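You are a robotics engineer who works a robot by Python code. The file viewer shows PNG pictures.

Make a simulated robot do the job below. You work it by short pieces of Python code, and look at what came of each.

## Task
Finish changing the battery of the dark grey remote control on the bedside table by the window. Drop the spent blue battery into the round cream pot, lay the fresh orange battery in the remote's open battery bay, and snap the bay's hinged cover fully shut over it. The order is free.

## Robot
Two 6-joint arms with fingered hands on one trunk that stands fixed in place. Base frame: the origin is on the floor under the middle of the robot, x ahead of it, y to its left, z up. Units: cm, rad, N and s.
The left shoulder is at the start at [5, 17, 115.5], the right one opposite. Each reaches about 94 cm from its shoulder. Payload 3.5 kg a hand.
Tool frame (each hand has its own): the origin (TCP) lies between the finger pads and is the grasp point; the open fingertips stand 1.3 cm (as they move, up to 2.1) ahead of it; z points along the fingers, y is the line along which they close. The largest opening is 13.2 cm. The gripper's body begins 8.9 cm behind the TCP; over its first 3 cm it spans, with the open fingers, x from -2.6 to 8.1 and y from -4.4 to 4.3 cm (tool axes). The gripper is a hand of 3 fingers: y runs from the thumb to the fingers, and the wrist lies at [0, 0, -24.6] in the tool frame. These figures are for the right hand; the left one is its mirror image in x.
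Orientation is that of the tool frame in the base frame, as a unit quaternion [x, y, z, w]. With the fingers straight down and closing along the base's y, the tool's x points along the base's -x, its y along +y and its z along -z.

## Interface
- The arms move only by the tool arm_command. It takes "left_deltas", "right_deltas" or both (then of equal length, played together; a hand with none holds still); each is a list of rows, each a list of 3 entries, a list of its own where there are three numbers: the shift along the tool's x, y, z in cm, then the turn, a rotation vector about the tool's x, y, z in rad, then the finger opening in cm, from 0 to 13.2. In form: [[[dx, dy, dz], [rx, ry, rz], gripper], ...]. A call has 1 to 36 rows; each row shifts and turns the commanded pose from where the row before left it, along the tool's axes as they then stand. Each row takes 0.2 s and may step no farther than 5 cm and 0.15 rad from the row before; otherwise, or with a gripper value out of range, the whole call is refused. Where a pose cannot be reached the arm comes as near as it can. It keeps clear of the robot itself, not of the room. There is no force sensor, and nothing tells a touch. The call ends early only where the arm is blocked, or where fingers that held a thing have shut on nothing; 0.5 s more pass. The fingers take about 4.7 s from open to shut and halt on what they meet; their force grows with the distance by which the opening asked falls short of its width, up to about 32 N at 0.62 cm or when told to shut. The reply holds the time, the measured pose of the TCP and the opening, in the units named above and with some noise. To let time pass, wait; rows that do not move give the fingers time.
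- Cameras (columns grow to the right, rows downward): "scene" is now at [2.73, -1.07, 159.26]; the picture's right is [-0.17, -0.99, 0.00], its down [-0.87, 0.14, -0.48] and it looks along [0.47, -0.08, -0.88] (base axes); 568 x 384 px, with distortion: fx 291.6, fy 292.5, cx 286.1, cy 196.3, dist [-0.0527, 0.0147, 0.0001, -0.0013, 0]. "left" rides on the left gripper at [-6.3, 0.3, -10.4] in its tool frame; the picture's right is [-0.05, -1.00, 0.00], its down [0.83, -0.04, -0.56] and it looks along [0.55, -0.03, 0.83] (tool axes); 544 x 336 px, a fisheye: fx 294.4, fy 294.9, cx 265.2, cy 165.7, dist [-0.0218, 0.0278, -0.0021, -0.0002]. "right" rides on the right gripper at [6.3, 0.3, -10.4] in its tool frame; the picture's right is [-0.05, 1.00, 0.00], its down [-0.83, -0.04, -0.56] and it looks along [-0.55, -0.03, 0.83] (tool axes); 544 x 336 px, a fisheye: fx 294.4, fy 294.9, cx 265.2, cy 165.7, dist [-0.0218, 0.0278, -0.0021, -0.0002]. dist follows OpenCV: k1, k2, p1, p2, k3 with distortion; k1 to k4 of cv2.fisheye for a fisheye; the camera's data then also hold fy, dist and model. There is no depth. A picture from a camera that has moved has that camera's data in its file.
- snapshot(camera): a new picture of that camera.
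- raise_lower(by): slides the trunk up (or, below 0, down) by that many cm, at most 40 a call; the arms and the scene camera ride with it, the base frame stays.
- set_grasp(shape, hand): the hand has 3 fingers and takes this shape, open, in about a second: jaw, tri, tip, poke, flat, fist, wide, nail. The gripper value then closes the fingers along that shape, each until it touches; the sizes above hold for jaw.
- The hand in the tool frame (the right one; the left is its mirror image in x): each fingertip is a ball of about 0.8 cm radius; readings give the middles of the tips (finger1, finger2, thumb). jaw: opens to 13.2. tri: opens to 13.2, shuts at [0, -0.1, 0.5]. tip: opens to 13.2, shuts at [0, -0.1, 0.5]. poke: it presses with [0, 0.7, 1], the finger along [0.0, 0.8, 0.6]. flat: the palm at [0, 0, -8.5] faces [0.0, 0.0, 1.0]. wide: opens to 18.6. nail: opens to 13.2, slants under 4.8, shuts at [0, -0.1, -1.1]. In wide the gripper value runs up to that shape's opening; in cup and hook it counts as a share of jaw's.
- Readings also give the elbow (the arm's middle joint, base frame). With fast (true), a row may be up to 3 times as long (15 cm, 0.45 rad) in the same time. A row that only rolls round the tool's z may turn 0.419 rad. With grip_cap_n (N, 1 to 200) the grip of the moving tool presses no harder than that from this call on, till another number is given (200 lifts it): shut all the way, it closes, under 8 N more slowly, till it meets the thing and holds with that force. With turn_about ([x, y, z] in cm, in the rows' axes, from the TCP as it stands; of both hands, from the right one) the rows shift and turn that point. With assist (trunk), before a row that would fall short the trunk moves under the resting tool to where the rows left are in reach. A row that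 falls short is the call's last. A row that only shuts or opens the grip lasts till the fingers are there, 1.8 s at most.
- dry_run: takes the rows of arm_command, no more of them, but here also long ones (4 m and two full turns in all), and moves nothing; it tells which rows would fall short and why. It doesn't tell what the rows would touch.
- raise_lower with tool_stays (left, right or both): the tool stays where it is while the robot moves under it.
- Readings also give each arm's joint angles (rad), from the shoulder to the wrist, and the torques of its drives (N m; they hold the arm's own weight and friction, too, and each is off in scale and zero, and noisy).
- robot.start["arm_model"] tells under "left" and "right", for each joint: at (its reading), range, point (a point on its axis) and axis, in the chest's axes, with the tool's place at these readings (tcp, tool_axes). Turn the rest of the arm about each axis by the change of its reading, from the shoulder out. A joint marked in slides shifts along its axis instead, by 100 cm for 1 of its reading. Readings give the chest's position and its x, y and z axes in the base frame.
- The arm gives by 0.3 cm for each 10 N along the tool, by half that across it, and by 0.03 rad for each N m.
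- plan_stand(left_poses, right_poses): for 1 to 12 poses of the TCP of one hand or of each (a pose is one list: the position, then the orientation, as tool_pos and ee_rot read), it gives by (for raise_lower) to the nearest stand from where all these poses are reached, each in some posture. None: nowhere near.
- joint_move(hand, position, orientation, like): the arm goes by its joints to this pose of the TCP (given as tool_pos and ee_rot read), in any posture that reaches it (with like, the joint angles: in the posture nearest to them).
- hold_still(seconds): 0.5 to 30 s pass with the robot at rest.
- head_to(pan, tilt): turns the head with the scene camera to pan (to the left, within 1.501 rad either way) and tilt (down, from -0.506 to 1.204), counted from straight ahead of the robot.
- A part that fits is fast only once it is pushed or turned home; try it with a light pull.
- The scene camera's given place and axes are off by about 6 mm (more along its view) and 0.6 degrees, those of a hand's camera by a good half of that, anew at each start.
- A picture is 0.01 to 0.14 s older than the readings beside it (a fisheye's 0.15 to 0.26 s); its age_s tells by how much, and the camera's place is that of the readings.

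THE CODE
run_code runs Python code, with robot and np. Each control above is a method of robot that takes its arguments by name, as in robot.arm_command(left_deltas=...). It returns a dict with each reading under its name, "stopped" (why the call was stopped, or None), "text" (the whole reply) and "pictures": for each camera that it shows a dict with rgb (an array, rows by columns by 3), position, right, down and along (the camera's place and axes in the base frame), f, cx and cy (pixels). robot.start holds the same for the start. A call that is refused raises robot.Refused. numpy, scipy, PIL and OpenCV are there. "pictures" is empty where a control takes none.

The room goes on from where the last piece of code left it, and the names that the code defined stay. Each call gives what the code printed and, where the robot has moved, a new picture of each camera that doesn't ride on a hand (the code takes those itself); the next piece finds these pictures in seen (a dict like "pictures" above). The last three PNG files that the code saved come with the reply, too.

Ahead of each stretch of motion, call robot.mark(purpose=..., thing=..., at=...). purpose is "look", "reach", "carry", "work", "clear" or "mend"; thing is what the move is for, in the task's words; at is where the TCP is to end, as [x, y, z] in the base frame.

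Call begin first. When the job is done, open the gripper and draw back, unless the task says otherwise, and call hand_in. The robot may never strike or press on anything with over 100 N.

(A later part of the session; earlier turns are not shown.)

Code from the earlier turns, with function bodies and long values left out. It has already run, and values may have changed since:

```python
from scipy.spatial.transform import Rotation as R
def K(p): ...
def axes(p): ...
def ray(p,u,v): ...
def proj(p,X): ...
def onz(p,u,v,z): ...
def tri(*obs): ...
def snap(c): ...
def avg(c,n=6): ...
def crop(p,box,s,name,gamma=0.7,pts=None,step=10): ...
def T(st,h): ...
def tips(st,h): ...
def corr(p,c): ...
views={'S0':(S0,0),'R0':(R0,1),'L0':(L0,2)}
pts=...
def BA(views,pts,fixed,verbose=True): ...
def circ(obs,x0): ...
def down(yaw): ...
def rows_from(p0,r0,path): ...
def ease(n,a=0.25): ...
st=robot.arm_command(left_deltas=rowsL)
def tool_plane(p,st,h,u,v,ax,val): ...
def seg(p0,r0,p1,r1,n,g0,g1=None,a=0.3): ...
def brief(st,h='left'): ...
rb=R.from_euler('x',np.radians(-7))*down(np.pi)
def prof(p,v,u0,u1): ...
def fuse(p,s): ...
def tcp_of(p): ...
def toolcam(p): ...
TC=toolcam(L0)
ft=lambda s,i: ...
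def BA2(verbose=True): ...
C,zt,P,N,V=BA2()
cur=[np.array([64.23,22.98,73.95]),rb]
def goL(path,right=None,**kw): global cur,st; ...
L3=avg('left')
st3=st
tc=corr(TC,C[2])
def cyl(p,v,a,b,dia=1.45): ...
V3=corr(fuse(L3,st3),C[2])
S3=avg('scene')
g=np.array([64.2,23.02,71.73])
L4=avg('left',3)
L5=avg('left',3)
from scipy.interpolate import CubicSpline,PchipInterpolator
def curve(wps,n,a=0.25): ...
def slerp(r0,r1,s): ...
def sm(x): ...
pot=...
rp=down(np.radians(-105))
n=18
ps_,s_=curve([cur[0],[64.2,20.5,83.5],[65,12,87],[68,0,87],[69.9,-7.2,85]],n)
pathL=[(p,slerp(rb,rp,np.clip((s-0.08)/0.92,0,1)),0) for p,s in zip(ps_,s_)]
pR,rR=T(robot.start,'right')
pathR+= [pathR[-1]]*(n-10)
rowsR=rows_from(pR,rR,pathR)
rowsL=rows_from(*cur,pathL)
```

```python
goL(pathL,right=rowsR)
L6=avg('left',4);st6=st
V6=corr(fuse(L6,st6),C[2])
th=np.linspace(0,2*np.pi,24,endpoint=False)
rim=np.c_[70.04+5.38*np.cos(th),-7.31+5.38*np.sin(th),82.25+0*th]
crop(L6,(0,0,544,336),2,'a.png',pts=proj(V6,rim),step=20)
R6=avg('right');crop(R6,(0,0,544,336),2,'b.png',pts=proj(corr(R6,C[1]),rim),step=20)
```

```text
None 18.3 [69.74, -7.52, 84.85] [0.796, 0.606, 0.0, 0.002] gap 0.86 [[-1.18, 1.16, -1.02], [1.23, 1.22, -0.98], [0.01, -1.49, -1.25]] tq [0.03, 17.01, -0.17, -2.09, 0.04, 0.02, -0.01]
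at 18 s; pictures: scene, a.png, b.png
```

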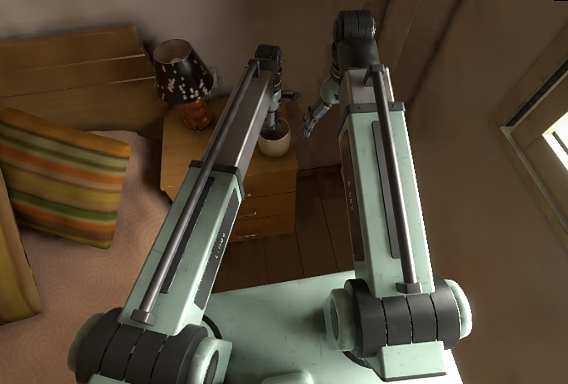

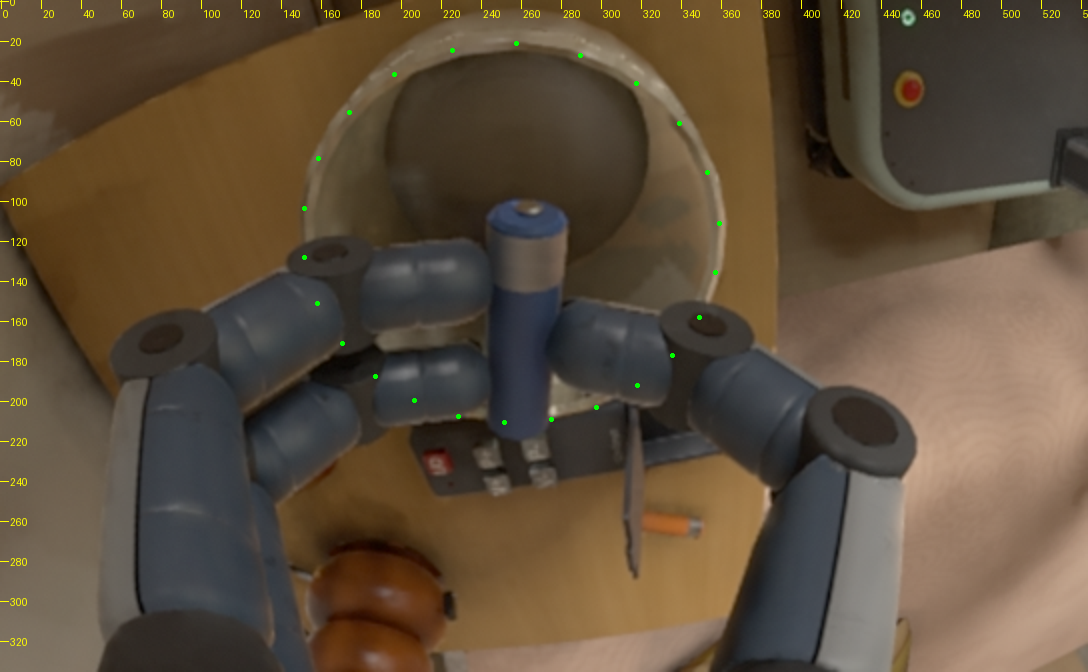

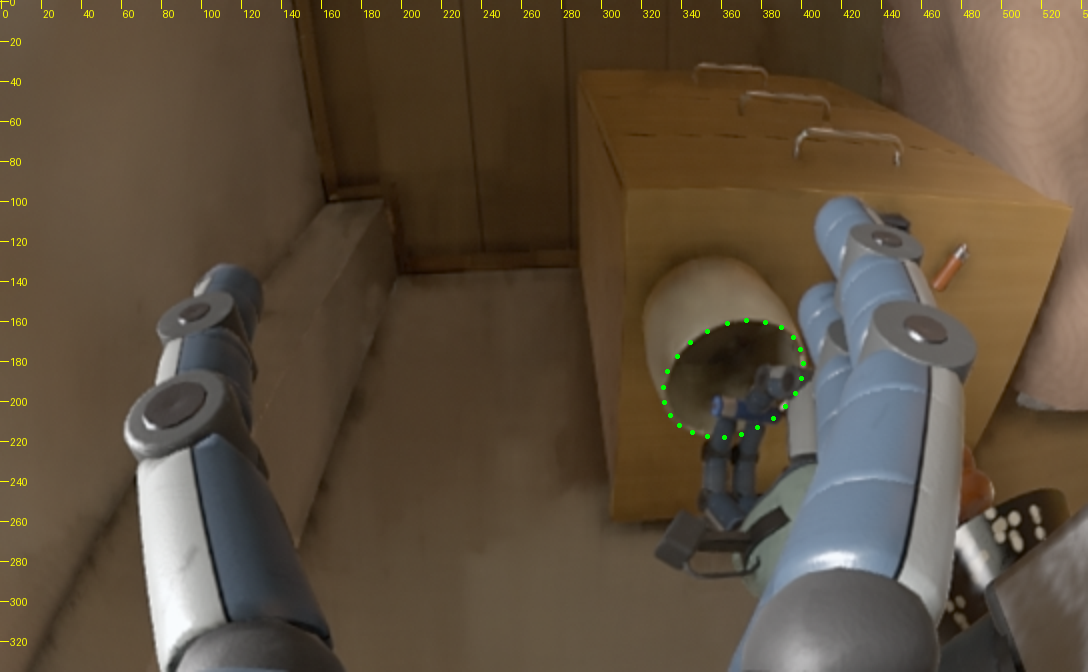

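```python
d=np.array([70.1,-7.1,81.5])
goL(seg(*cur,d,rp,5,0))
robot.mark(purpose='clear',thing='spent blue battery, dropped into the pot',at=[70.1,-7.1,81.5])
goL([(d,rp,2.45),(d,rp,2.45)])
L7=avg('left',4);st7=st
crop(L7,(0,0,544,336),2,'a.png',step=20)
crop(L6,(270,190,380,300),9,'b.png')
crop(R6,(440,100,500,160),14,'c.png')
```

```text
None 19.5 [69.78, -7.2, 81.87] [0.796, 0.606, 0.0, 0.002] gap 0.86 [[-1.18, 1.16, -1.02], [1.23, 1.22, -0.98], [0.01, -1.49, -1.25]] tq [0.04, 16.39, -0.16, -3.02, 0.04, 0.11, -0.01]
None 20.9 [69.81, -7.19, 81.85] [0.796, 0.606, 0.0, 0.002] gap 2.48 [[-1.18, 1.94, -1.14], [1.11, 2.02, -1.14], [0.02, -2.25, -1.17]] tq [-0.11, 16.68, -0.22, -3.28, 0.02, 0.03, -0.01]
at 21 s; pictures: scene, a.png, b.png, c.png
```

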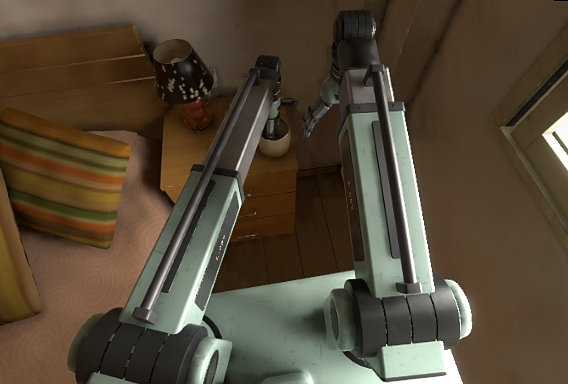

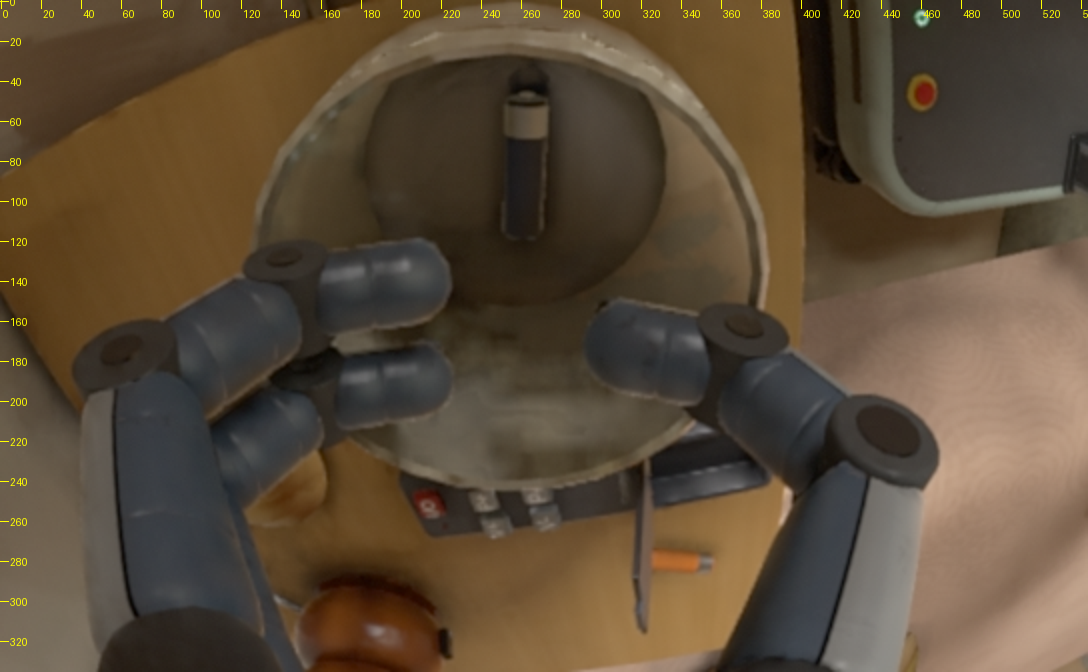

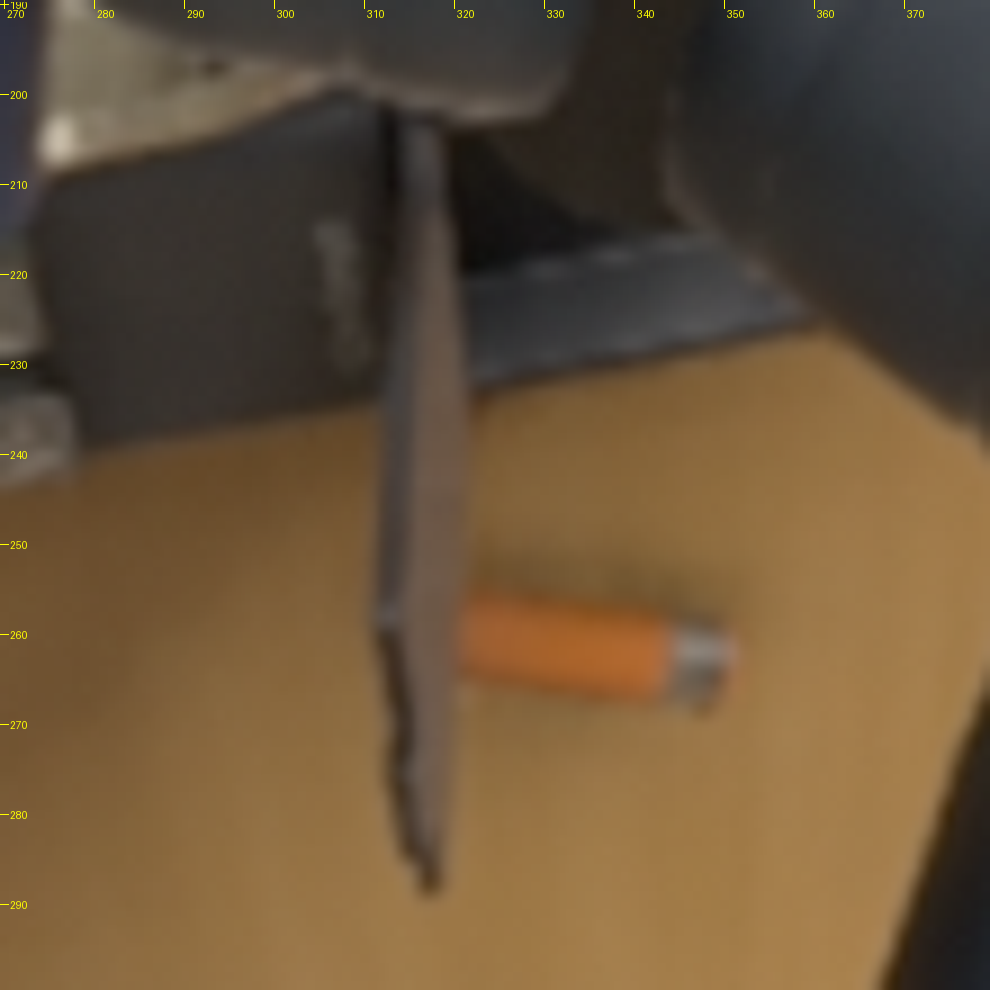

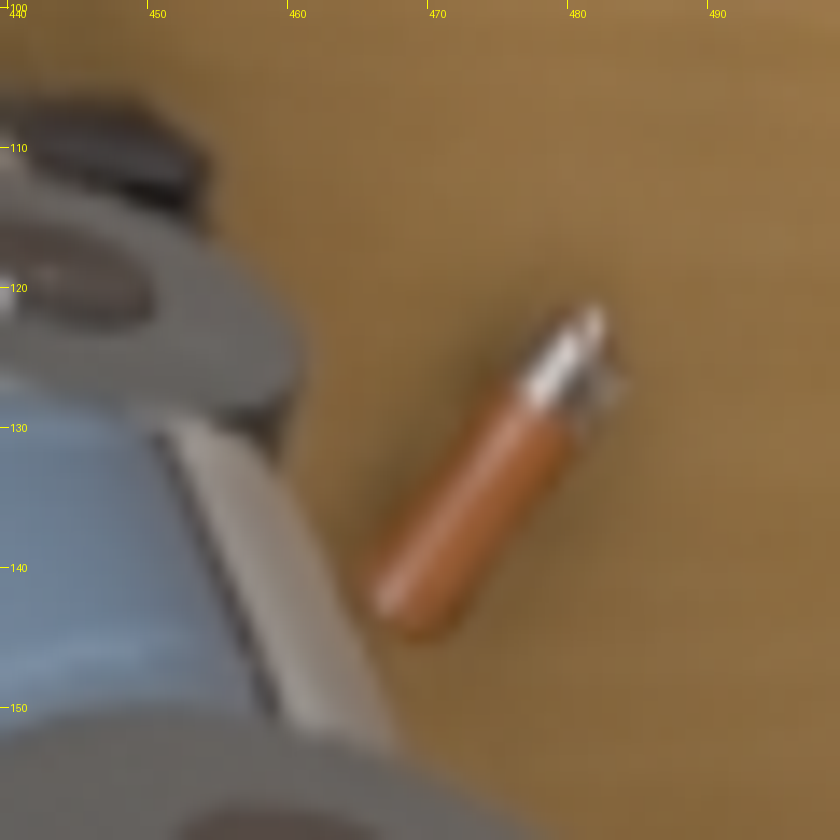

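```python
robot.mark(purpose='reach',thing='fresh orange battery',at=[66.0,17.6,71.7])
ro=down(np.radians(-27))
n=22
ps_,s_=curve([cur[0],[69.8,-6.0,86],[67.5,3,87.5],[66,13,86],[66,17.0,81],[66.0,17.65,75.3]],n,0.22)
pathL=[(p,slerp(rp,ro,sm((s-0.04)/0.85)),2.45) for p,s in zip(ps_,s_)]
rowsL=rows_from(*cur,pathL)
print(max(np.linalg.norm(r[1]) for r in rowsL),max(np.linalg.norm(r[0]) for r in rowsL))
t=robot.dry_run(left_deltas=rowsL)['text'];print(t)
if 'every row is in reach' in t:
    goL(pathL)
    L8=avg('left',6);st8=st
    V8=corr(fuse(L8,st8),C[2])
    crop(L8,(0,0,544,336),2,'a.png',pts=proj(V8,np.array([P[k] for k in ['FL','inl','plus','minus','onub','orange','bnl','bnr']])),step=20)
    crop(L8,(160,40,360,240),5,'b.png')
```

```text
0.13245976555030683 2.392143861775152
every row is in reach
left fingertips at the last pose, as now bent (base frame): [[67.6, 18.8, 76.6], [65.5, 19.8, 76.6], [64.7, 15.6, 76.7]]
None 25.7 [65.59, 17.64, 75.66] [0.235, 0.972, -0.001, 0.003] gap 2.48 [[-1.18, 1.94, -1.14], [1.11, 2.02, -1.14], [0.02, -2.25, -1.17]] tq [-0.14, 14.16, -0.27, -5.88, 0.01, 0.14, -0.02]
at 26 s; pictures: scene, a.png, b.png
```

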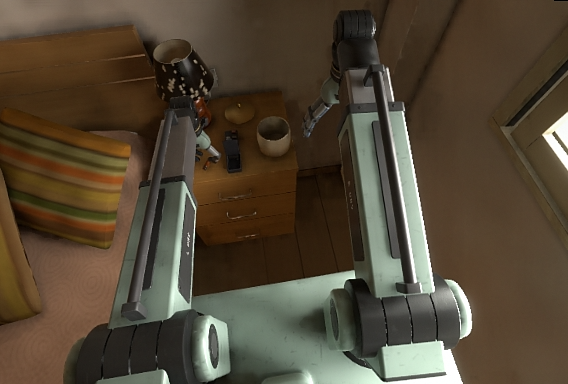

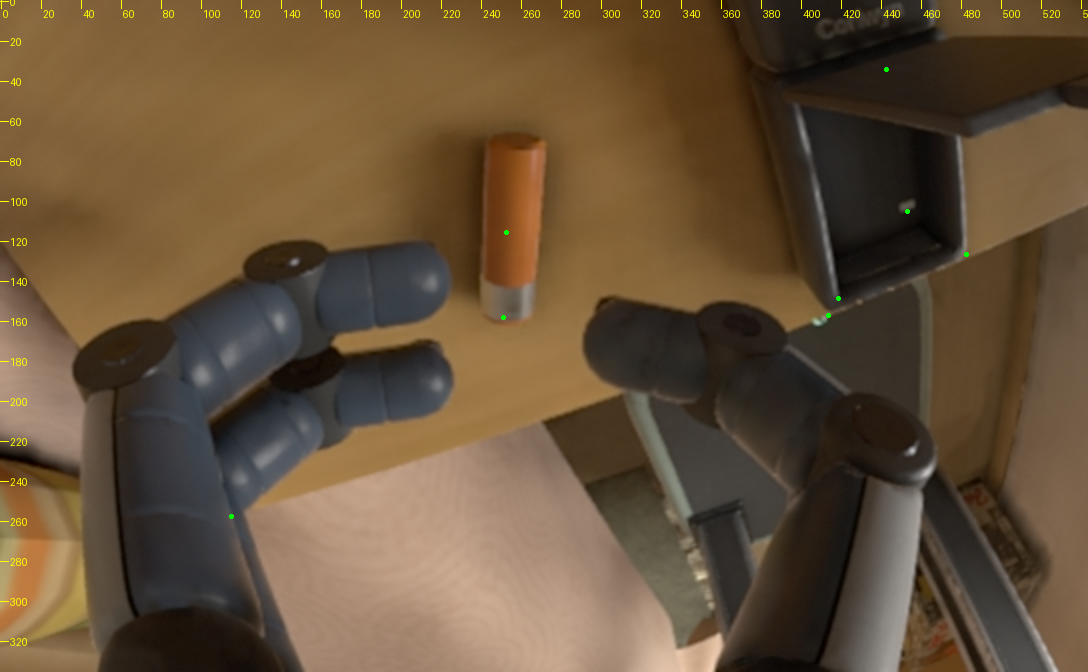

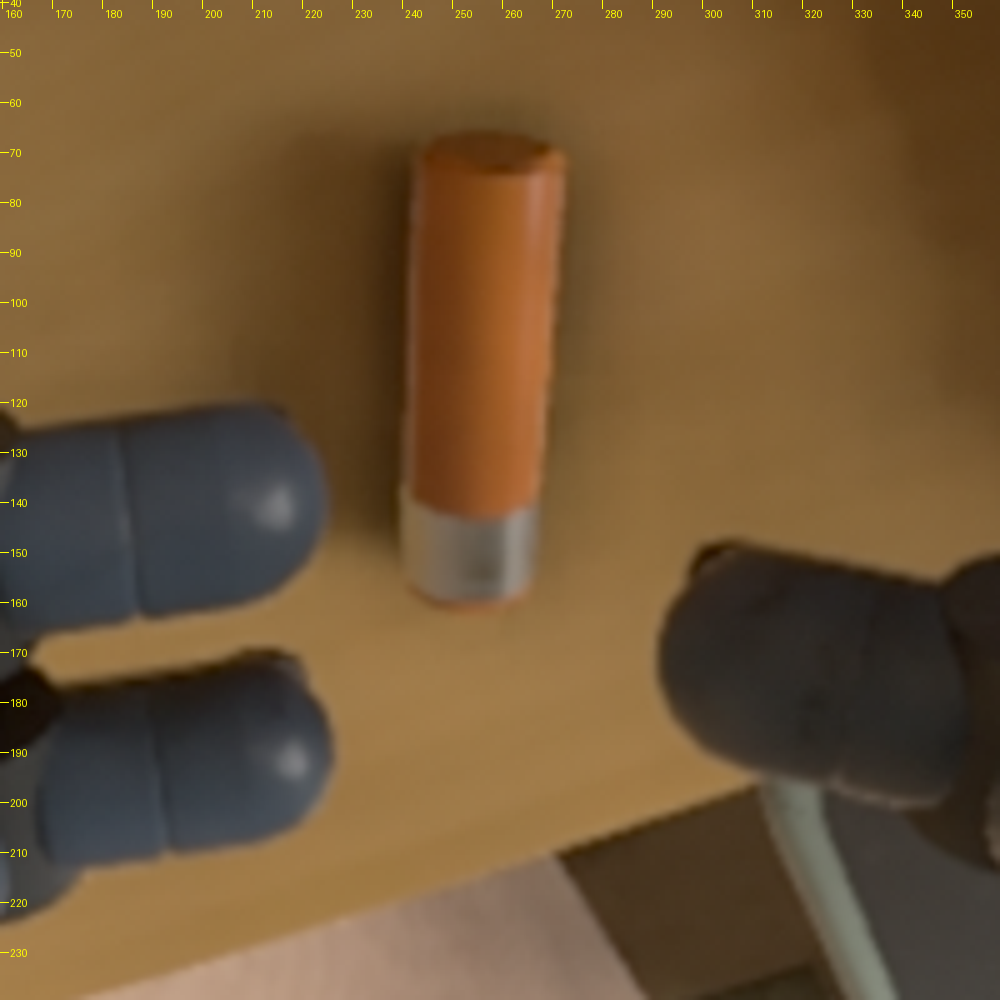

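```python
crop(L8,(360,0,544,170),6,'a.png',gamma=0.5)
print(tcp_of(L8)[0])
for v,a,b in [(80,242.2,271.8),(130,240.3,267.5)]:
    A,B=onz(V8,a,v,zt+.725),onz(V8,b,v,zt+.725); print((A+B)/2,np.linalg.norm(A-B),cyl(tc,v,a,b))
A,B=onz(V8,257.4,70,zt+.725),onz(V8,252.6,155,zt+.725);print(A,B,(A+B)/2,np.linalg.norm(A-B),np.degrees(np.arctan2(*(A-B)[1::-1])))
print(onz(V8,257.3,74.6,zt+1.45),onz(V8,252.5,162,zt+1.4))
crop(L7,(290,200,400,325),8,'b.png',gamma=0.5)
```

```text
[65.63 17.47 75.69]
[67.68 16.65 72.69] 1.4049001382427913 [-2.09  0.14  3.45]
[65.32 17.92 72.69] 1.396945207336152 [0.72 0.2  3.51]
[68.12 16.42 72.69] [63.99 18.63 72.69] [66.05 17.53 72.69] 4.68426596284577 -28.13168085226975
[68.09 16.43 73.42] [63.97 18.62 73.37]
at 26 s; pictures: a.png, b.png
```

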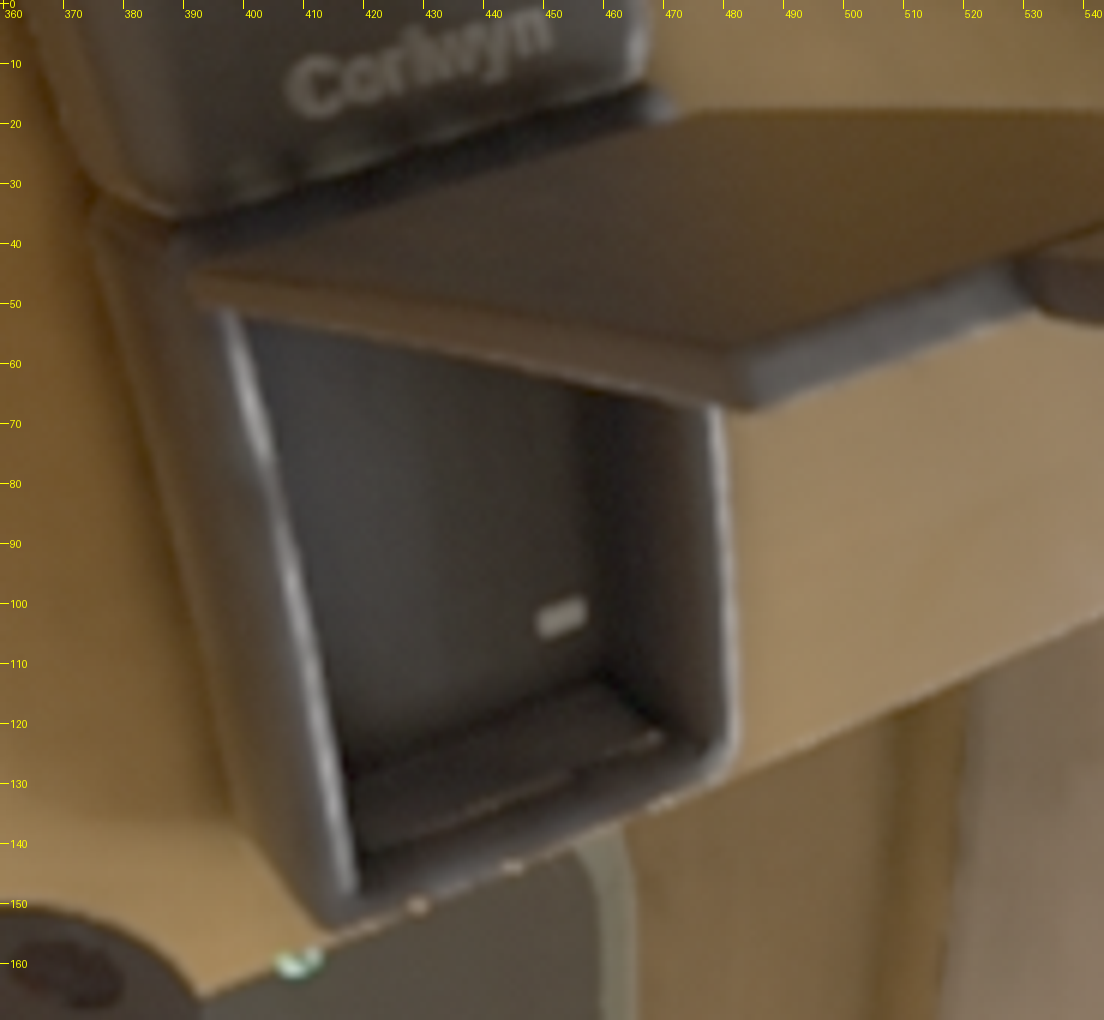

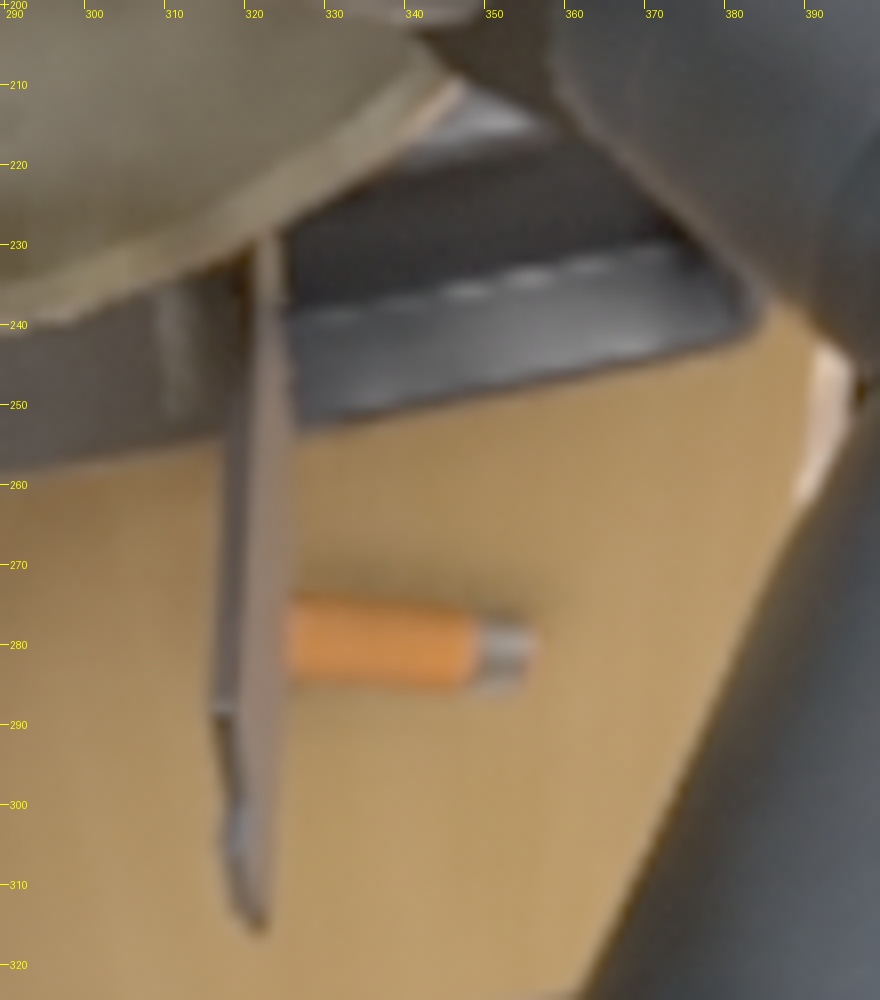

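```python
views['L8']=(fuse(L8,st8),2)
pts['minus'][1]['L8']=(453,102.3);pts['inl'][1]['L8']=(419,148);pts['ctl'][1]['L8']=(484.5,68)
C,zt,P,N,V=BA2(); tc=corr(TC,C[2])
A,B=onz(V['L8'],257.4,70,zt+.725),onz(V['L8'],252.6,155,zt+.725);ang=np.arctan2(*(A-B)[1::-1]);oc=A+(B-A)/np.linalg.norm(B-A)*2.45;print(oc,np.degrees(ang))
cur=list(tcp_of(N['L8']))
ro=down(ang)
g=oc+ro.apply([0,0.08,0]); g[2]=71.72
print(g)
if np.linalg.norm(g[:2]-[66,17.6])<0.4 and abs(zt-71.95)<0.25:
    p0,r0=cur; path=[(np.r_[p0[:2]+(g-p0)[:2]*min(1,s*2),p0[2]+(g-p0)[2]*s],slerp(r0,ro,min(1,2*s)),2.45) for s in ease(7,0.35)]
    goL(path)
    L9=avg('left',4);st9=st
    print(tcp_of(L9)[0])
    crop(L9,(120,60,400,240),4,'a.png')
```

```text
cost 17.86847258928534 82
[ 0.3  -0.06 -0.14] [-0.24  0.24  0.26]
zt 71.9800514624176 0.1461522850032765
blue [64.15 23.14 72.68] [0.13 0.16 0.15]
orange [66.04 17.63 72.69] [0.13 0.15 0.15]
FR [ 59.26 -14.2   71.98] [0.18 0.24 0.15]
FL [59.27 34.28 71.97] [0.07 0.13 0.15]
BR [ 98.55 -14.2   71.98] [0.29 0.18 0.15]
bnr [60.97  5.5  73.76] [0.1  0.1  0.18]
bnl [61.   10.42 73.99] [0.1  0.1  0.17]
ctl [68.38 10.55 80.83] [0.06 0.07 0.08]
ctr [68.51  5.6  80.68] [0.17 0.21 0.44]
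hl [67.2  10.31 74.19] [0.16 0.24 0.46]
hr [67.35  5.56 74.24] [0.17 0.21 0.49]
red [77.47  6.99 74.73] [0.32 0.27 0.6 ]
knob [88.36  3.77 76.92] [0.67 0.31 0.82]
minus [62.32  6.64 72.34] [0.07 0.1  0.11]
plus [66.54  6.72 72.42] [0.13 0.2  0.19]
bnub [61.63 23.12 72.68] [0.07 0.06 0.15]
onub [63.8  18.79 72.7 ] [0.08 0.07 0.15]
inl [61.45 10.03 73.94] [0.06 0.07 0.09]
L0 [ 53.79  39.85 105.35]
L1 [64.36 23.44 79.21]
L2 [64.23 22.98 73.94]
L8 [65.62 17.55 75.69]
[65.97 17.57 72.71] -28.12502613400569
[66.   17.64 71.72]
None 27.4 [66.13, 17.53, 71.78] [0.242, 0.97, 0.003, -0.001] gap 2.5 [[-1.18, 1.94, -1.14], [1.11, 2.02, -1.14], [0.02, -2.25, -1.17]] tq [-0.05, 12.55, -0.2, -6.48, 0.06, 0.21, -0.06]
[66.17 17.51 71.71]
at 27 s; pictures: scene, a.png
```

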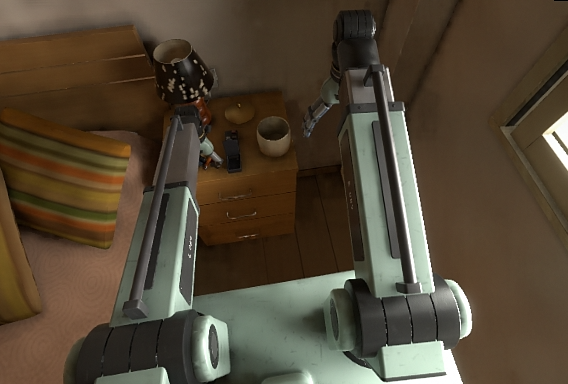

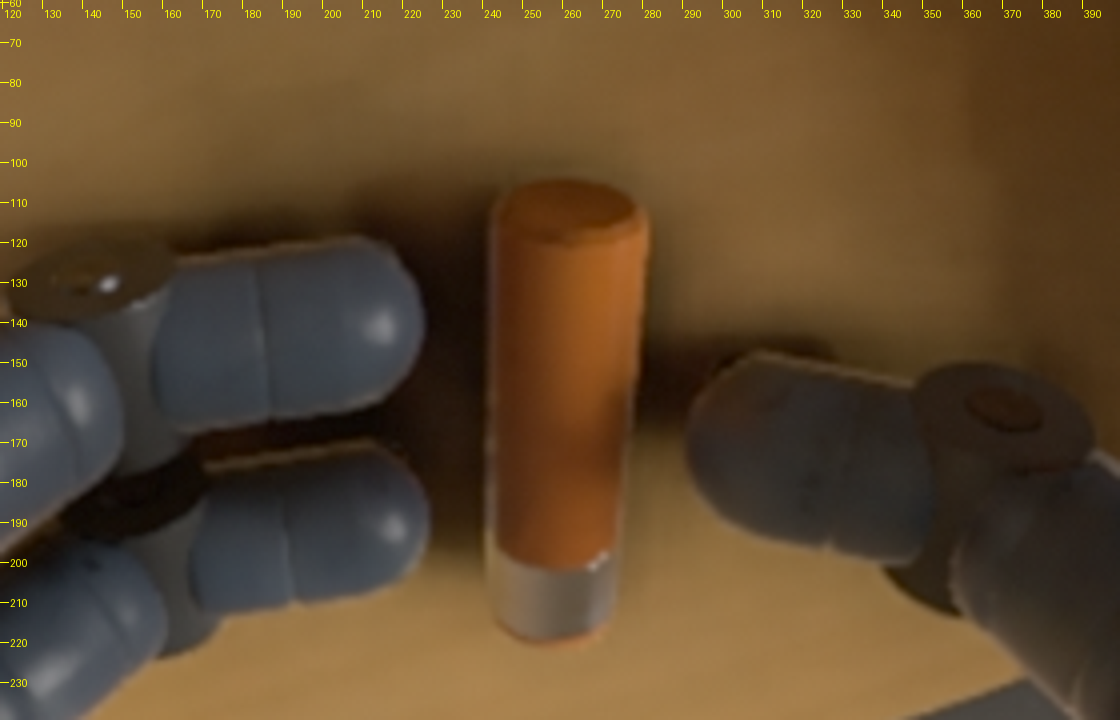

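```python
cur=list(tcp_of(fuse(L9,st9)))
g=cur[0]+[0,0,-0.1]; r=cur[1]
goL([(g,r,2.45),(g,r,0),(g,r,0)],grip_cap_n=6)
robot.mark(purpose='carry',thing="fresh orange battery to the remote's battery bay",at=[64.3,8.0,73.6])
if st['left_finger_gap']>0.7:
    goL([(g+[0,0,dz],r,0) for dz in (0.5,1.3,2.1,2.9,3.7)])
L10=avg('left',4);st10=st
crop(L10,(120,60,400,240),4,'a.png')
crop(L10,(0,0,544,336),2,'b.png',step=20)
print(tcp_of(L10)[0])
```

```text
None 28.8 [66.24, 17.68, 71.68] [0.243, 0.97, 0.004, 0.0] gap 1.17 [[-1.19, 1.19, -1.19], [1.11, 1.16, -1.22], [-0.02, -1.49, -1.32]] tq [-0.52, 11.76, -0.25, -6.13, 0.21, 0.13, 0.01]
None 30.4 [66.19, 17.71, 75.12] [0.243, 0.97, 0.004, 0.0] gap 1.02 [[-1.28, 1.16, -1.07], [1.21, 1.21, -1.1], [-0.03, -1.38, -1.18]] tq [-0.05, 15.23, -0.21, -6.1, 0.01, -0.01, -0.02]
[66.11 17.62 75.1 ]
at 30 s; pictures: scene, a.png, b.png
```

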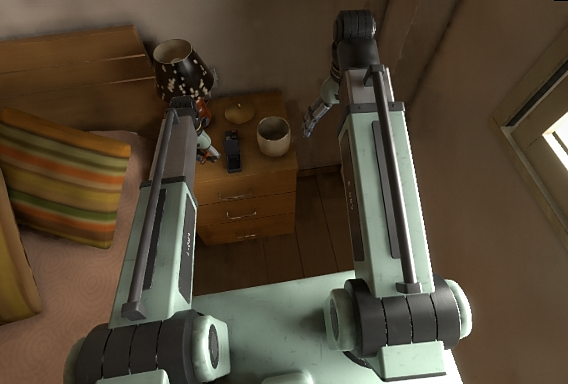

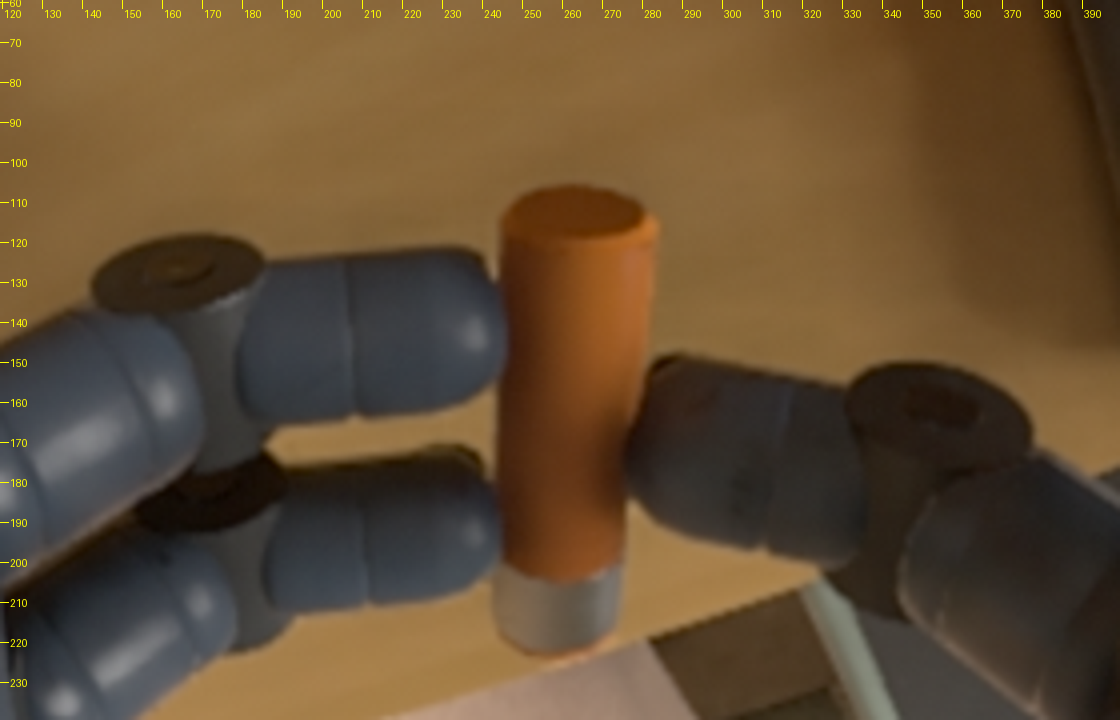

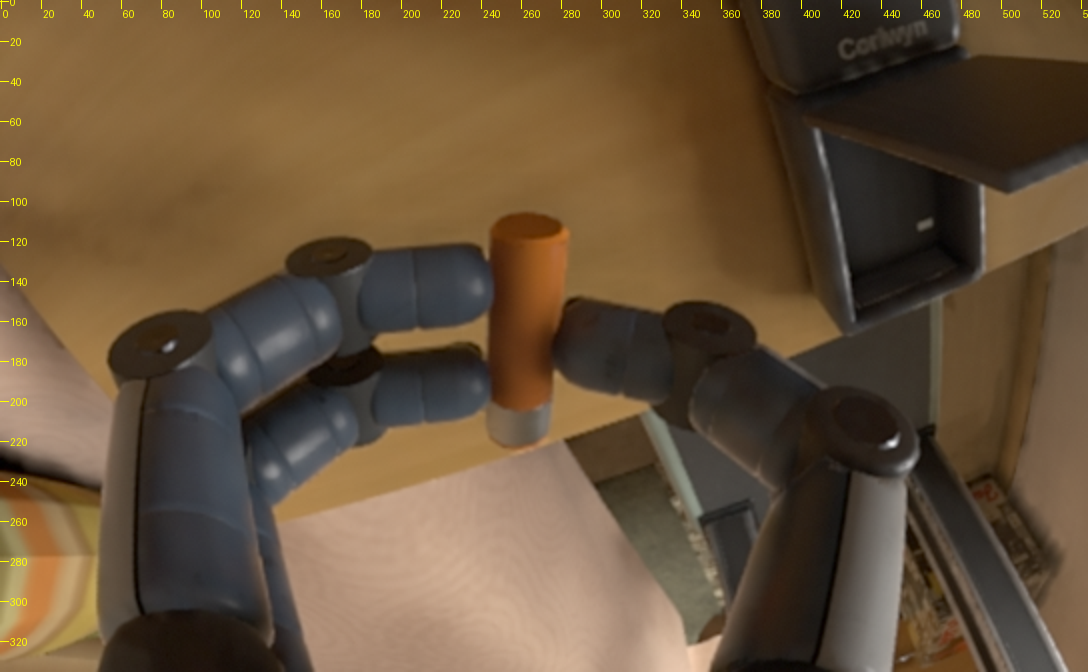

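```python
for n_,k,uv,z in [('far floor','L1',(47,130.7),72.36),('far floor','L1',(66,130.5),72.36),('far top','L1',(35,142),74),('far top','L1',(70,141.5),74),('near top','L1',(13,71),74),('near top','L1',(52.8,65.3),74),('left top','L1',(68,131),74),('right top','L1',(31,143),74),('right floor','L1',(36,100),72.36),
 ('near floor R','L8',(460,112),72.36),('near floor','L8',(420,128.5),72.36),('near top R','L8',(477.5,124.5),74),('right top','L8',(477,70),74),('left top','L8',(400,54),74),('left top','L8',(419,148),74),('hinge L in','L8',(392,50),74.1),('hinge L out','L8',(391,44),74.1),('hinge R out','L8',(471,18.5),74.1),('hinge L in','L1',(72.5,145.5),74.1),('hinge R in','L1',(27,145.5),74.1)]:
    print(n_,k,onz(V[k],*uv,z))
print('battery in tool',cyl(tc,130,244,282.7),cyl(tc,195,243,276.2),onz(tc,263.2,113,-0.9),onz(tc,258,223.5,-1.55))
def hand_pts(gap=1.1):
    o=(gap-1.1)/2; out=[]
    for x,s in [(-1.2,1),(1.2,1),(0,-1)]:
        e=0 if s>0 else .2
        J=np.array([[x,s*(1.25+o+e),-1.1,.88],[x,s*(3.1+o+e),-2.15,1.05],[x,s*(4.75+.8*o+e),-5.2,1.25],[x,s*3,-10,1.3]])
        for a,b in zip(J[:-1],J[1:]): out+=list(np.linspace(a,b,6))
    out+=[[0,0,-13.2,4.5],[-6.3,0.3,-11,2.4]]
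    return np.array(out)
HP=np.vstack([hand_pts(),[[x,0,-.9,.75] for x in np.linspace(-2,2.1,5)]])
cov=np.array([[67.3+1.08*s,y,74.1+6.73*s] for s in np.linspace(0,1.1,20) for y in np.linspace(5.5,10.55,12)])
def clear(p,r,H=HP,obs=cov):
    X=p+r.apply(H[:,:3]); return (np.linalg.norm(X[:,None]-obs[None],axis=2)-H[:,3:4]).min()
cur=list(tcp_of(fuse(L10,st10)))
n=26
ps_,s_=curve([cur[0],[64.5,17.0,77.5],[62.8,13.5,78.3],[63.1,10,77.6],[64.1,8.0,76.0]],n,0.2)
ys=np.r_[ease(23,0.2),1,1,1]
pathL=[(p,down(ang+(-np.pi-ang)*y),0) for p,y in zip(ps_,ys)]
print(np.array([clear(p,r) for p,r,_ in pathL]))
rowsL=rows_from(*cur,pathL)
print(max(np.linalg.norm(r[1]) for r in rowsL),max(np.linalg.norm(r[0]) for r in rowsL))
t=robot.dry_run(left_deltas=rowsL)['text'];print(t)
```

```text
far floor L1 [67.07  6.39 72.36]
far floor L1 [67.07  8.48 72.36]
far top L1 [67.16  6.27 74.  ]
far top L1 [67.09  9.97 74.  ]
near top L1 [61.41  6.12 74.  ]
near top L1 [61.44 10.1  74.  ]
left top L1 [66.24 10.07 74.  ]
right top L1 [67.25  5.76 74.  ]
right floor L1 [64.36  6.14 72.36]
near floor R L8 [61.53  6.23 72.36]
near floor L8 [61.49  9.15 72.36]
near top R L8 [61.45  6.05 74.  ]
right top L8 [64.7   5.84 74.  ]
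left top L8 [66.8  10.05 74.  ]
left top L8 [61.49 10.03 74.  ]
hinge L in L8 [67.14 10.41 74.1 ]
hinge L out L8 [67.41 10.38 74.1 ]
hinge R out L8 [67.43  5.84 74.1 ]
hinge L in L1 [67.36 10.18 74.1 ]
hinge R in L1 [67.42  5.29 74.1 ]
battery in tool [-1.43 -0.2  -0.65] [ 1.78 -0.19 -0.59] [-2.23 -0.16 -0.9 ] [ 2.58 -0.16 -1.55]
[4.16 4.54 4.37 4.22 4.25 4.45 4.59 4.62 3.77 2.76 1.86 1.35 1.41 1.06 0.79 0.98 1.22 1.52 1.88 1.97 1.74 1.46 1.21 0.99 0.86 0.8 ]
0.13749779418778701 0.7029340360646681
every row is in reach
left fingertips at the last pose, as now bent (base frame): [[62.8, 6.8, 77.2], [65.2, 6.8, 77.2], [64.0, 9.5, 77.3]]
at 30 s; pictures: scene
```

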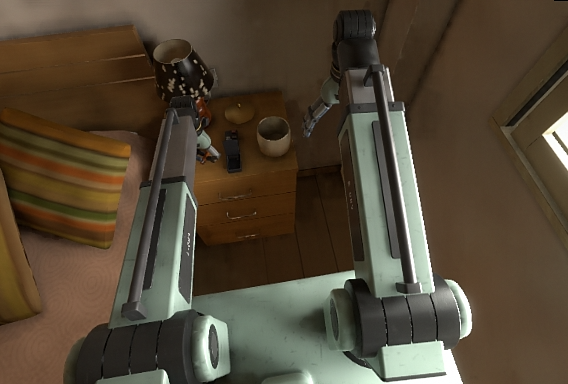

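```python
n=28
tt=(np.arange(n)+1)/n
f=PchipInterpolator([0,.2,.45,.62,.82,1],np.array([cur[0],[64.8,17.4,77.2],[63.0,15.6,78.0],[62.7,12.8,77.8],[63.1,9.0,76.8],[63.95,7.9,75.6]]))
ys=np.r_[ease(22,0.2),np.ones(6)]
pathL=[(p,down(ang+(-np.pi-ang)*y),0) for p,y in zip(f(tt),ys)]
cl=np.array([clear(p,r) for p,r,_ in pathL]);print(cl)
rowsL=rows_from(*cur,pathL)
mx=max(np.linalg.norm(r[1]) for r in rowsL);print(mx)
t=robot.dry_run(left_deltas=rowsL)['text'];print(t)
if 'every row is in reach' in t and cl[:-4].min()>1.4 and mx<0.15:
    goL(pathL)
    L11=avg('left',8);st11=st
    V11=corr(fuse(L11,st11),C[2]);print(tcp_of(L11)[0])
    bay=np.array([[x,y,74] for x in (61.45,67.1) for y in (6.0,10.05)])
    crop(L11,(0,0,544,336),2,'a.png',pts=proj(V11,bay),step=20)
    crop(L11,(170,40,350,240),5,'b.png',gamma=0.55)
```

```text
[4.34 4.82 4.69 4.53 4.46 4.53 4.8  4.87 4.07 3.25 2.53 2.   1.77 1.86 1.28 1.25 1.68 2.15 2.58 2.32 2.16 2.03 1.9  1.74 1.56 1.35 1.12 0.88]
0.14377663608856708
every row is in reach
left fingertips at the last pose, as now bent (base frame): [[62.6, 6.6, 76.8], [65.0, 6.6, 76.8], [63.9, 9.3, 76.9]]
at 30 s; pictures: scene
```

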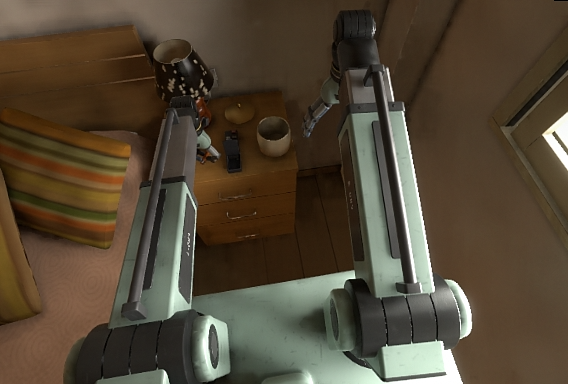

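```python
f=PchipInterpolator([0,.2,.45,.62,.82,1],np.array([cur[0],[64.7,17.5,77.2],[62.6,16.2,78.0],[62.3,13.4,77.8],[63.0,9.1,76.8],[63.95,7.9,75.6]]))
pathL=[(p,down(ang+(-np.pi-ang)*y),0) for p,y in zip(f(tt),ys)]
cl=np.array([clear(p,r) for p,r,_ in pathL]);print(cl)
rowsL=rows_from(*cur,pathL)
t=robot.dry_run(left_deltas=rowsL)['text'];print(t)
if 'every row is in reach' in t and cl[:-4].min()>1.4:
    goL(pathL)
    L11=avg('left',8);st11=st
    V11=corr(fuse(L11,st11),C[2]);print(tcp_of(L11)[0])
    bay=np.array([[x,y,74] for x in (61.45,67.1) for y in (6.0,10.05)])
    crop(L11,(0,0,544,336),2,'a.png',pts=proj(V11,bay),step=20)
    crop(L11,(170,40,350,240),5,'b.png',gamma=0.55)
```

```text
[4.35 4.83 4.7  4.54 4.48 4.57 4.86 5.12 4.39 3.68 3.05 2.6  2.37 2.43 1.89 1.73 2.06 2.53 2.93 2.68 2.38 2.18 1.99 1.8  1.59 1.37 1.12 0.88]
every row is in reach
left fingertips at the last pose, as now bent (base frame): [[62.6, 6.7, 76.8], [65.0, 6.7, 76.8], [63.8, 9.4, 76.9]]
None 36.6 [63.84, 7.84, 75.6] [1.0, 0.0, -0.001, 0.004] gap 1.02 [[-1.28, 1.16, -1.07], [1.21, 1.21, -1.1], [-0.03, -1.38, -1.18]] tq [-0.21, 14.68, -0.23, -6.11, 0.03, 0.04, 0.02]
[63.91  8.03 75.66]
at 37 s; pictures: scene, a.png, b.png
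```

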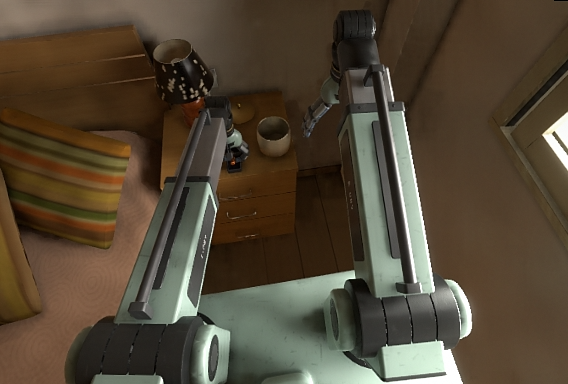

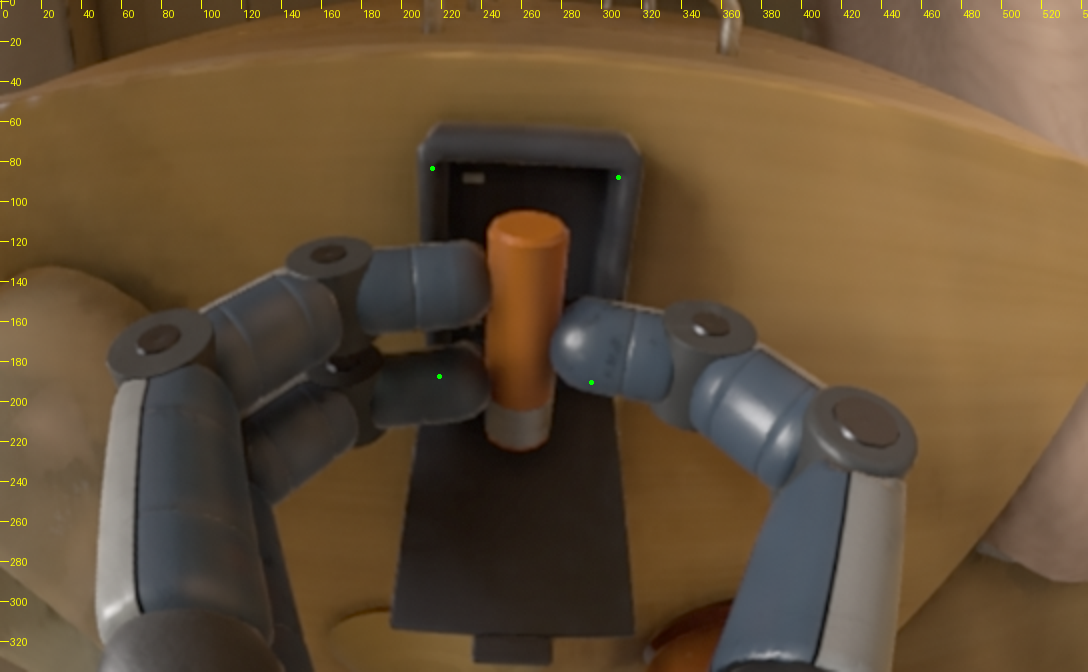

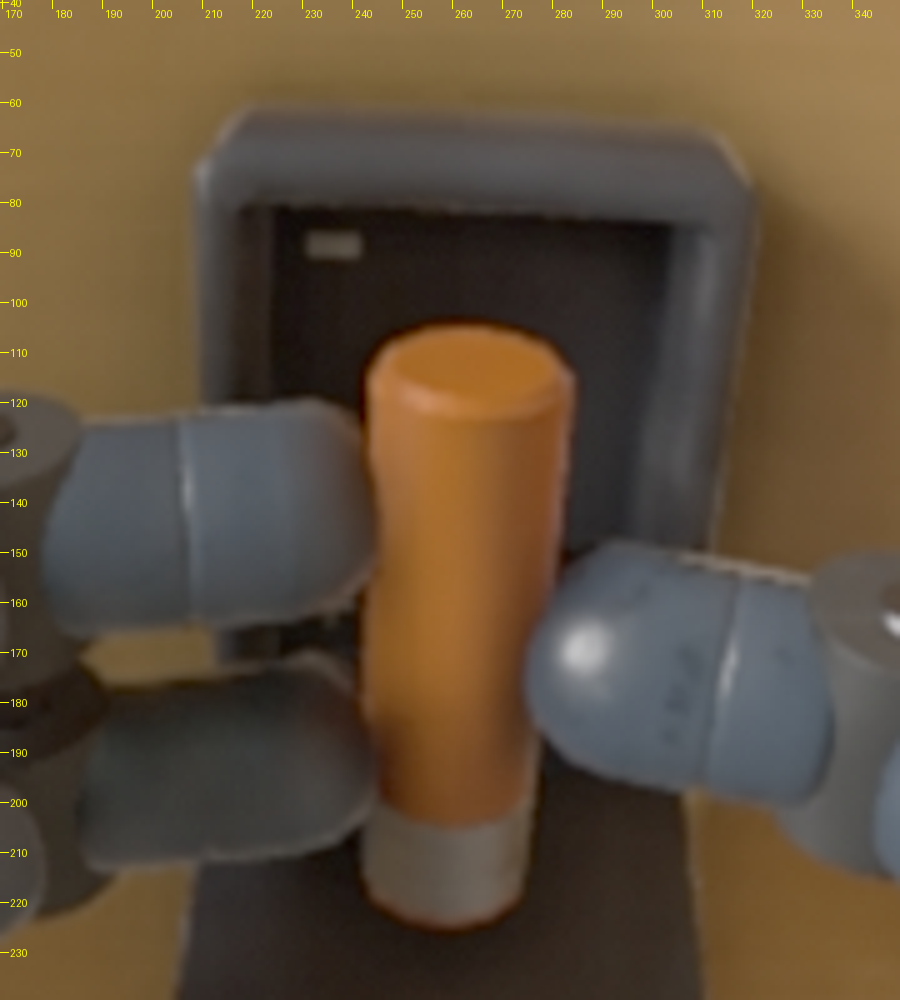

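```python
crop(L11,(180,280,330,336),7,'a.png',gamma=0.55)
views['L11']=(fuse(L11,st11),2)
pts['minus'][1]['L11']=(236.3,88.5);pts['inl'][1]['L11']=(311,84.7);pts['ctl'][1]['L11']=(316.5,317.5);pts['ctr'][1]['L11']=(195.3,314)
pts['inr']=([61.45,6,74],{'L11':(216,80.3),'L8':(477.5,124.5),'L1':(12.5,71)},None)
C,zt,P,N,V=BA2(); tc=corr(TC,C[2])
for uv in [(216,80.3),(311,84.7),(262,82)]: print(onz(V['L11'],*uv,73.97))
for uv in [(208.3,80),(210,120),(213,170),(320.8,85),(312,150)]: print('outer',onz(V['L11'],*uv,73.7))
for uv in [(236,331),(276,333),(237,316)]:
    o,d=ray(V['L11'],*uv); nn=np.array([6.73,0,-1.15]); print('tab',o+d*((P['ctl']-o)@nn)/(d@nn))
```

```text
cost 21.452814473852552 93
[ 0.29 -0.07 -0.14] [-0.31  0.22  0.3 ]
zt 71.98741238283591 0.14208183074331518
blue [64.12 23.15 72.69] [0.13 0.16 0.15]
orange [66.   17.63 72.69] [0.13 0.14 0.15]
FR [ 59.2  -14.17  71.99] [0.17 0.23 0.15]
FL [59.26 34.26 71.98] [0.07 0.13 0.15]
BR [ 98.49 -14.19  71.99] [0.29 0.18 0.15]
bnr [60.93  5.51 73.76] [0.1  0.1  0.18]
bnl [60.97 10.44 73.98] [0.09 0.1  0.17]
ctl [68.35 10.52 80.79] [0.06 0.05 0.07]
ctr [68.49  5.63 80.73] [0.11 0.06 0.1 ]
hl [67.17 10.31 74.2 ] [0.16 0.23 0.46]
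hr [67.32  5.57 74.24] [0.17 0.21 0.49]
red [77.44  6.99 74.73] [0.32 0.26 0.6 ]
knob [88.32  3.77 76.92] [0.67 0.31 0.81]
minus [62.29  6.69 72.35] [0.06 0.07 0.1 ]
plus [66.49  6.73 72.41] [0.12 0.2  0.19]
bnub [61.6  23.12 72.69] [0.06 0.06 0.14]
onub [63.76 18.8  72.7 ] [0.08 0.07 0.14]
inl [61.4  10.07 73.94] [0.05 0.05 0.09]
inr [61.37  5.98 73.92] [0.06 0.07 0.1 ]
L0 [ 53.8   39.86 105.34]
L1 [64.33 23.44 79.19]
L2 [64.2  22.99 73.92]
L8 [65.61 17.57 75.72]
L11 [63.94  7.88 75.66]
[61.37  5.96 73.97]
[61.37 10.08 73.97]
[61.38  7.95 73.97]
outer [61.45  5.57 73.7 ]
outer [63.42  5.59 73.7 ]
outer [66.29  5.61 73.7 ]
outer [61.43 10.57 73.7 ]
outer [64.82 10.6  73.7 ]
tab [68.45  7.33 81.38]
tab [68.45  8.88 81.41]
tab [68.34  7.34 80.75]
at 37 s; pictures: a.png
```

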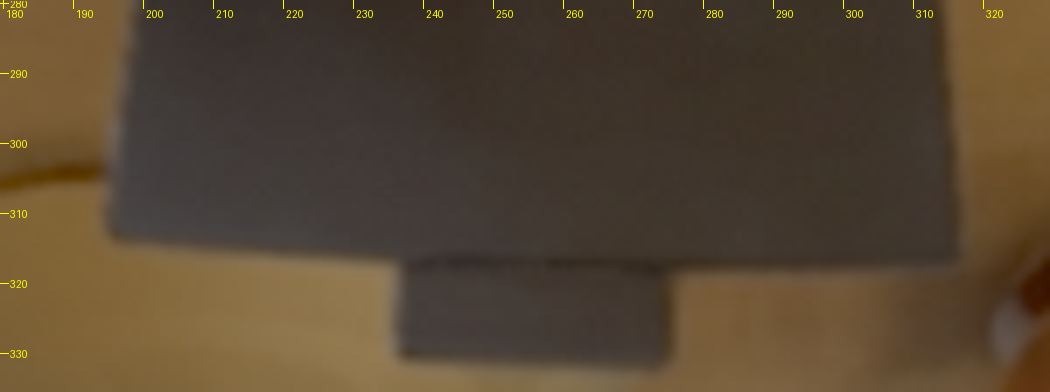

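```python
cur=list(tcp_of(N['L11']))
rd=down(np.pi)
g=np.array([63.96,7.92,73.68])
goL(seg(*cur,g,rd,5,0))
L12=avg('left',8);st12=st
V12=corr(fuse(L12,st12),C[2]);print(tcp_of(L12)[0])
bay=np.array([[x,y,73.95] for x in (61.38,67.05) for y in (5.98,10.07)])
crop(L12,(170,60,350,260),5,'b.png',gamma=0.55,pts=proj(V12,np.vstack([bay,P['minus']])))
```

```text
None 38.1 [63.82, 7.75, 73.72] [1.0, 0.001, 0.0, -0.001] gap 1.02 [[-1.28, 1.16, -1.07], [1.21, 1.21, -1.1], [-0.03, -1.38, -1.18]] tq [0.01, 14.84, -0.25, -6.79, 0.0, -0.03, -0.05]
[63.81  7.89 73.81]
at 38 s; pictures: scene, b.png
```

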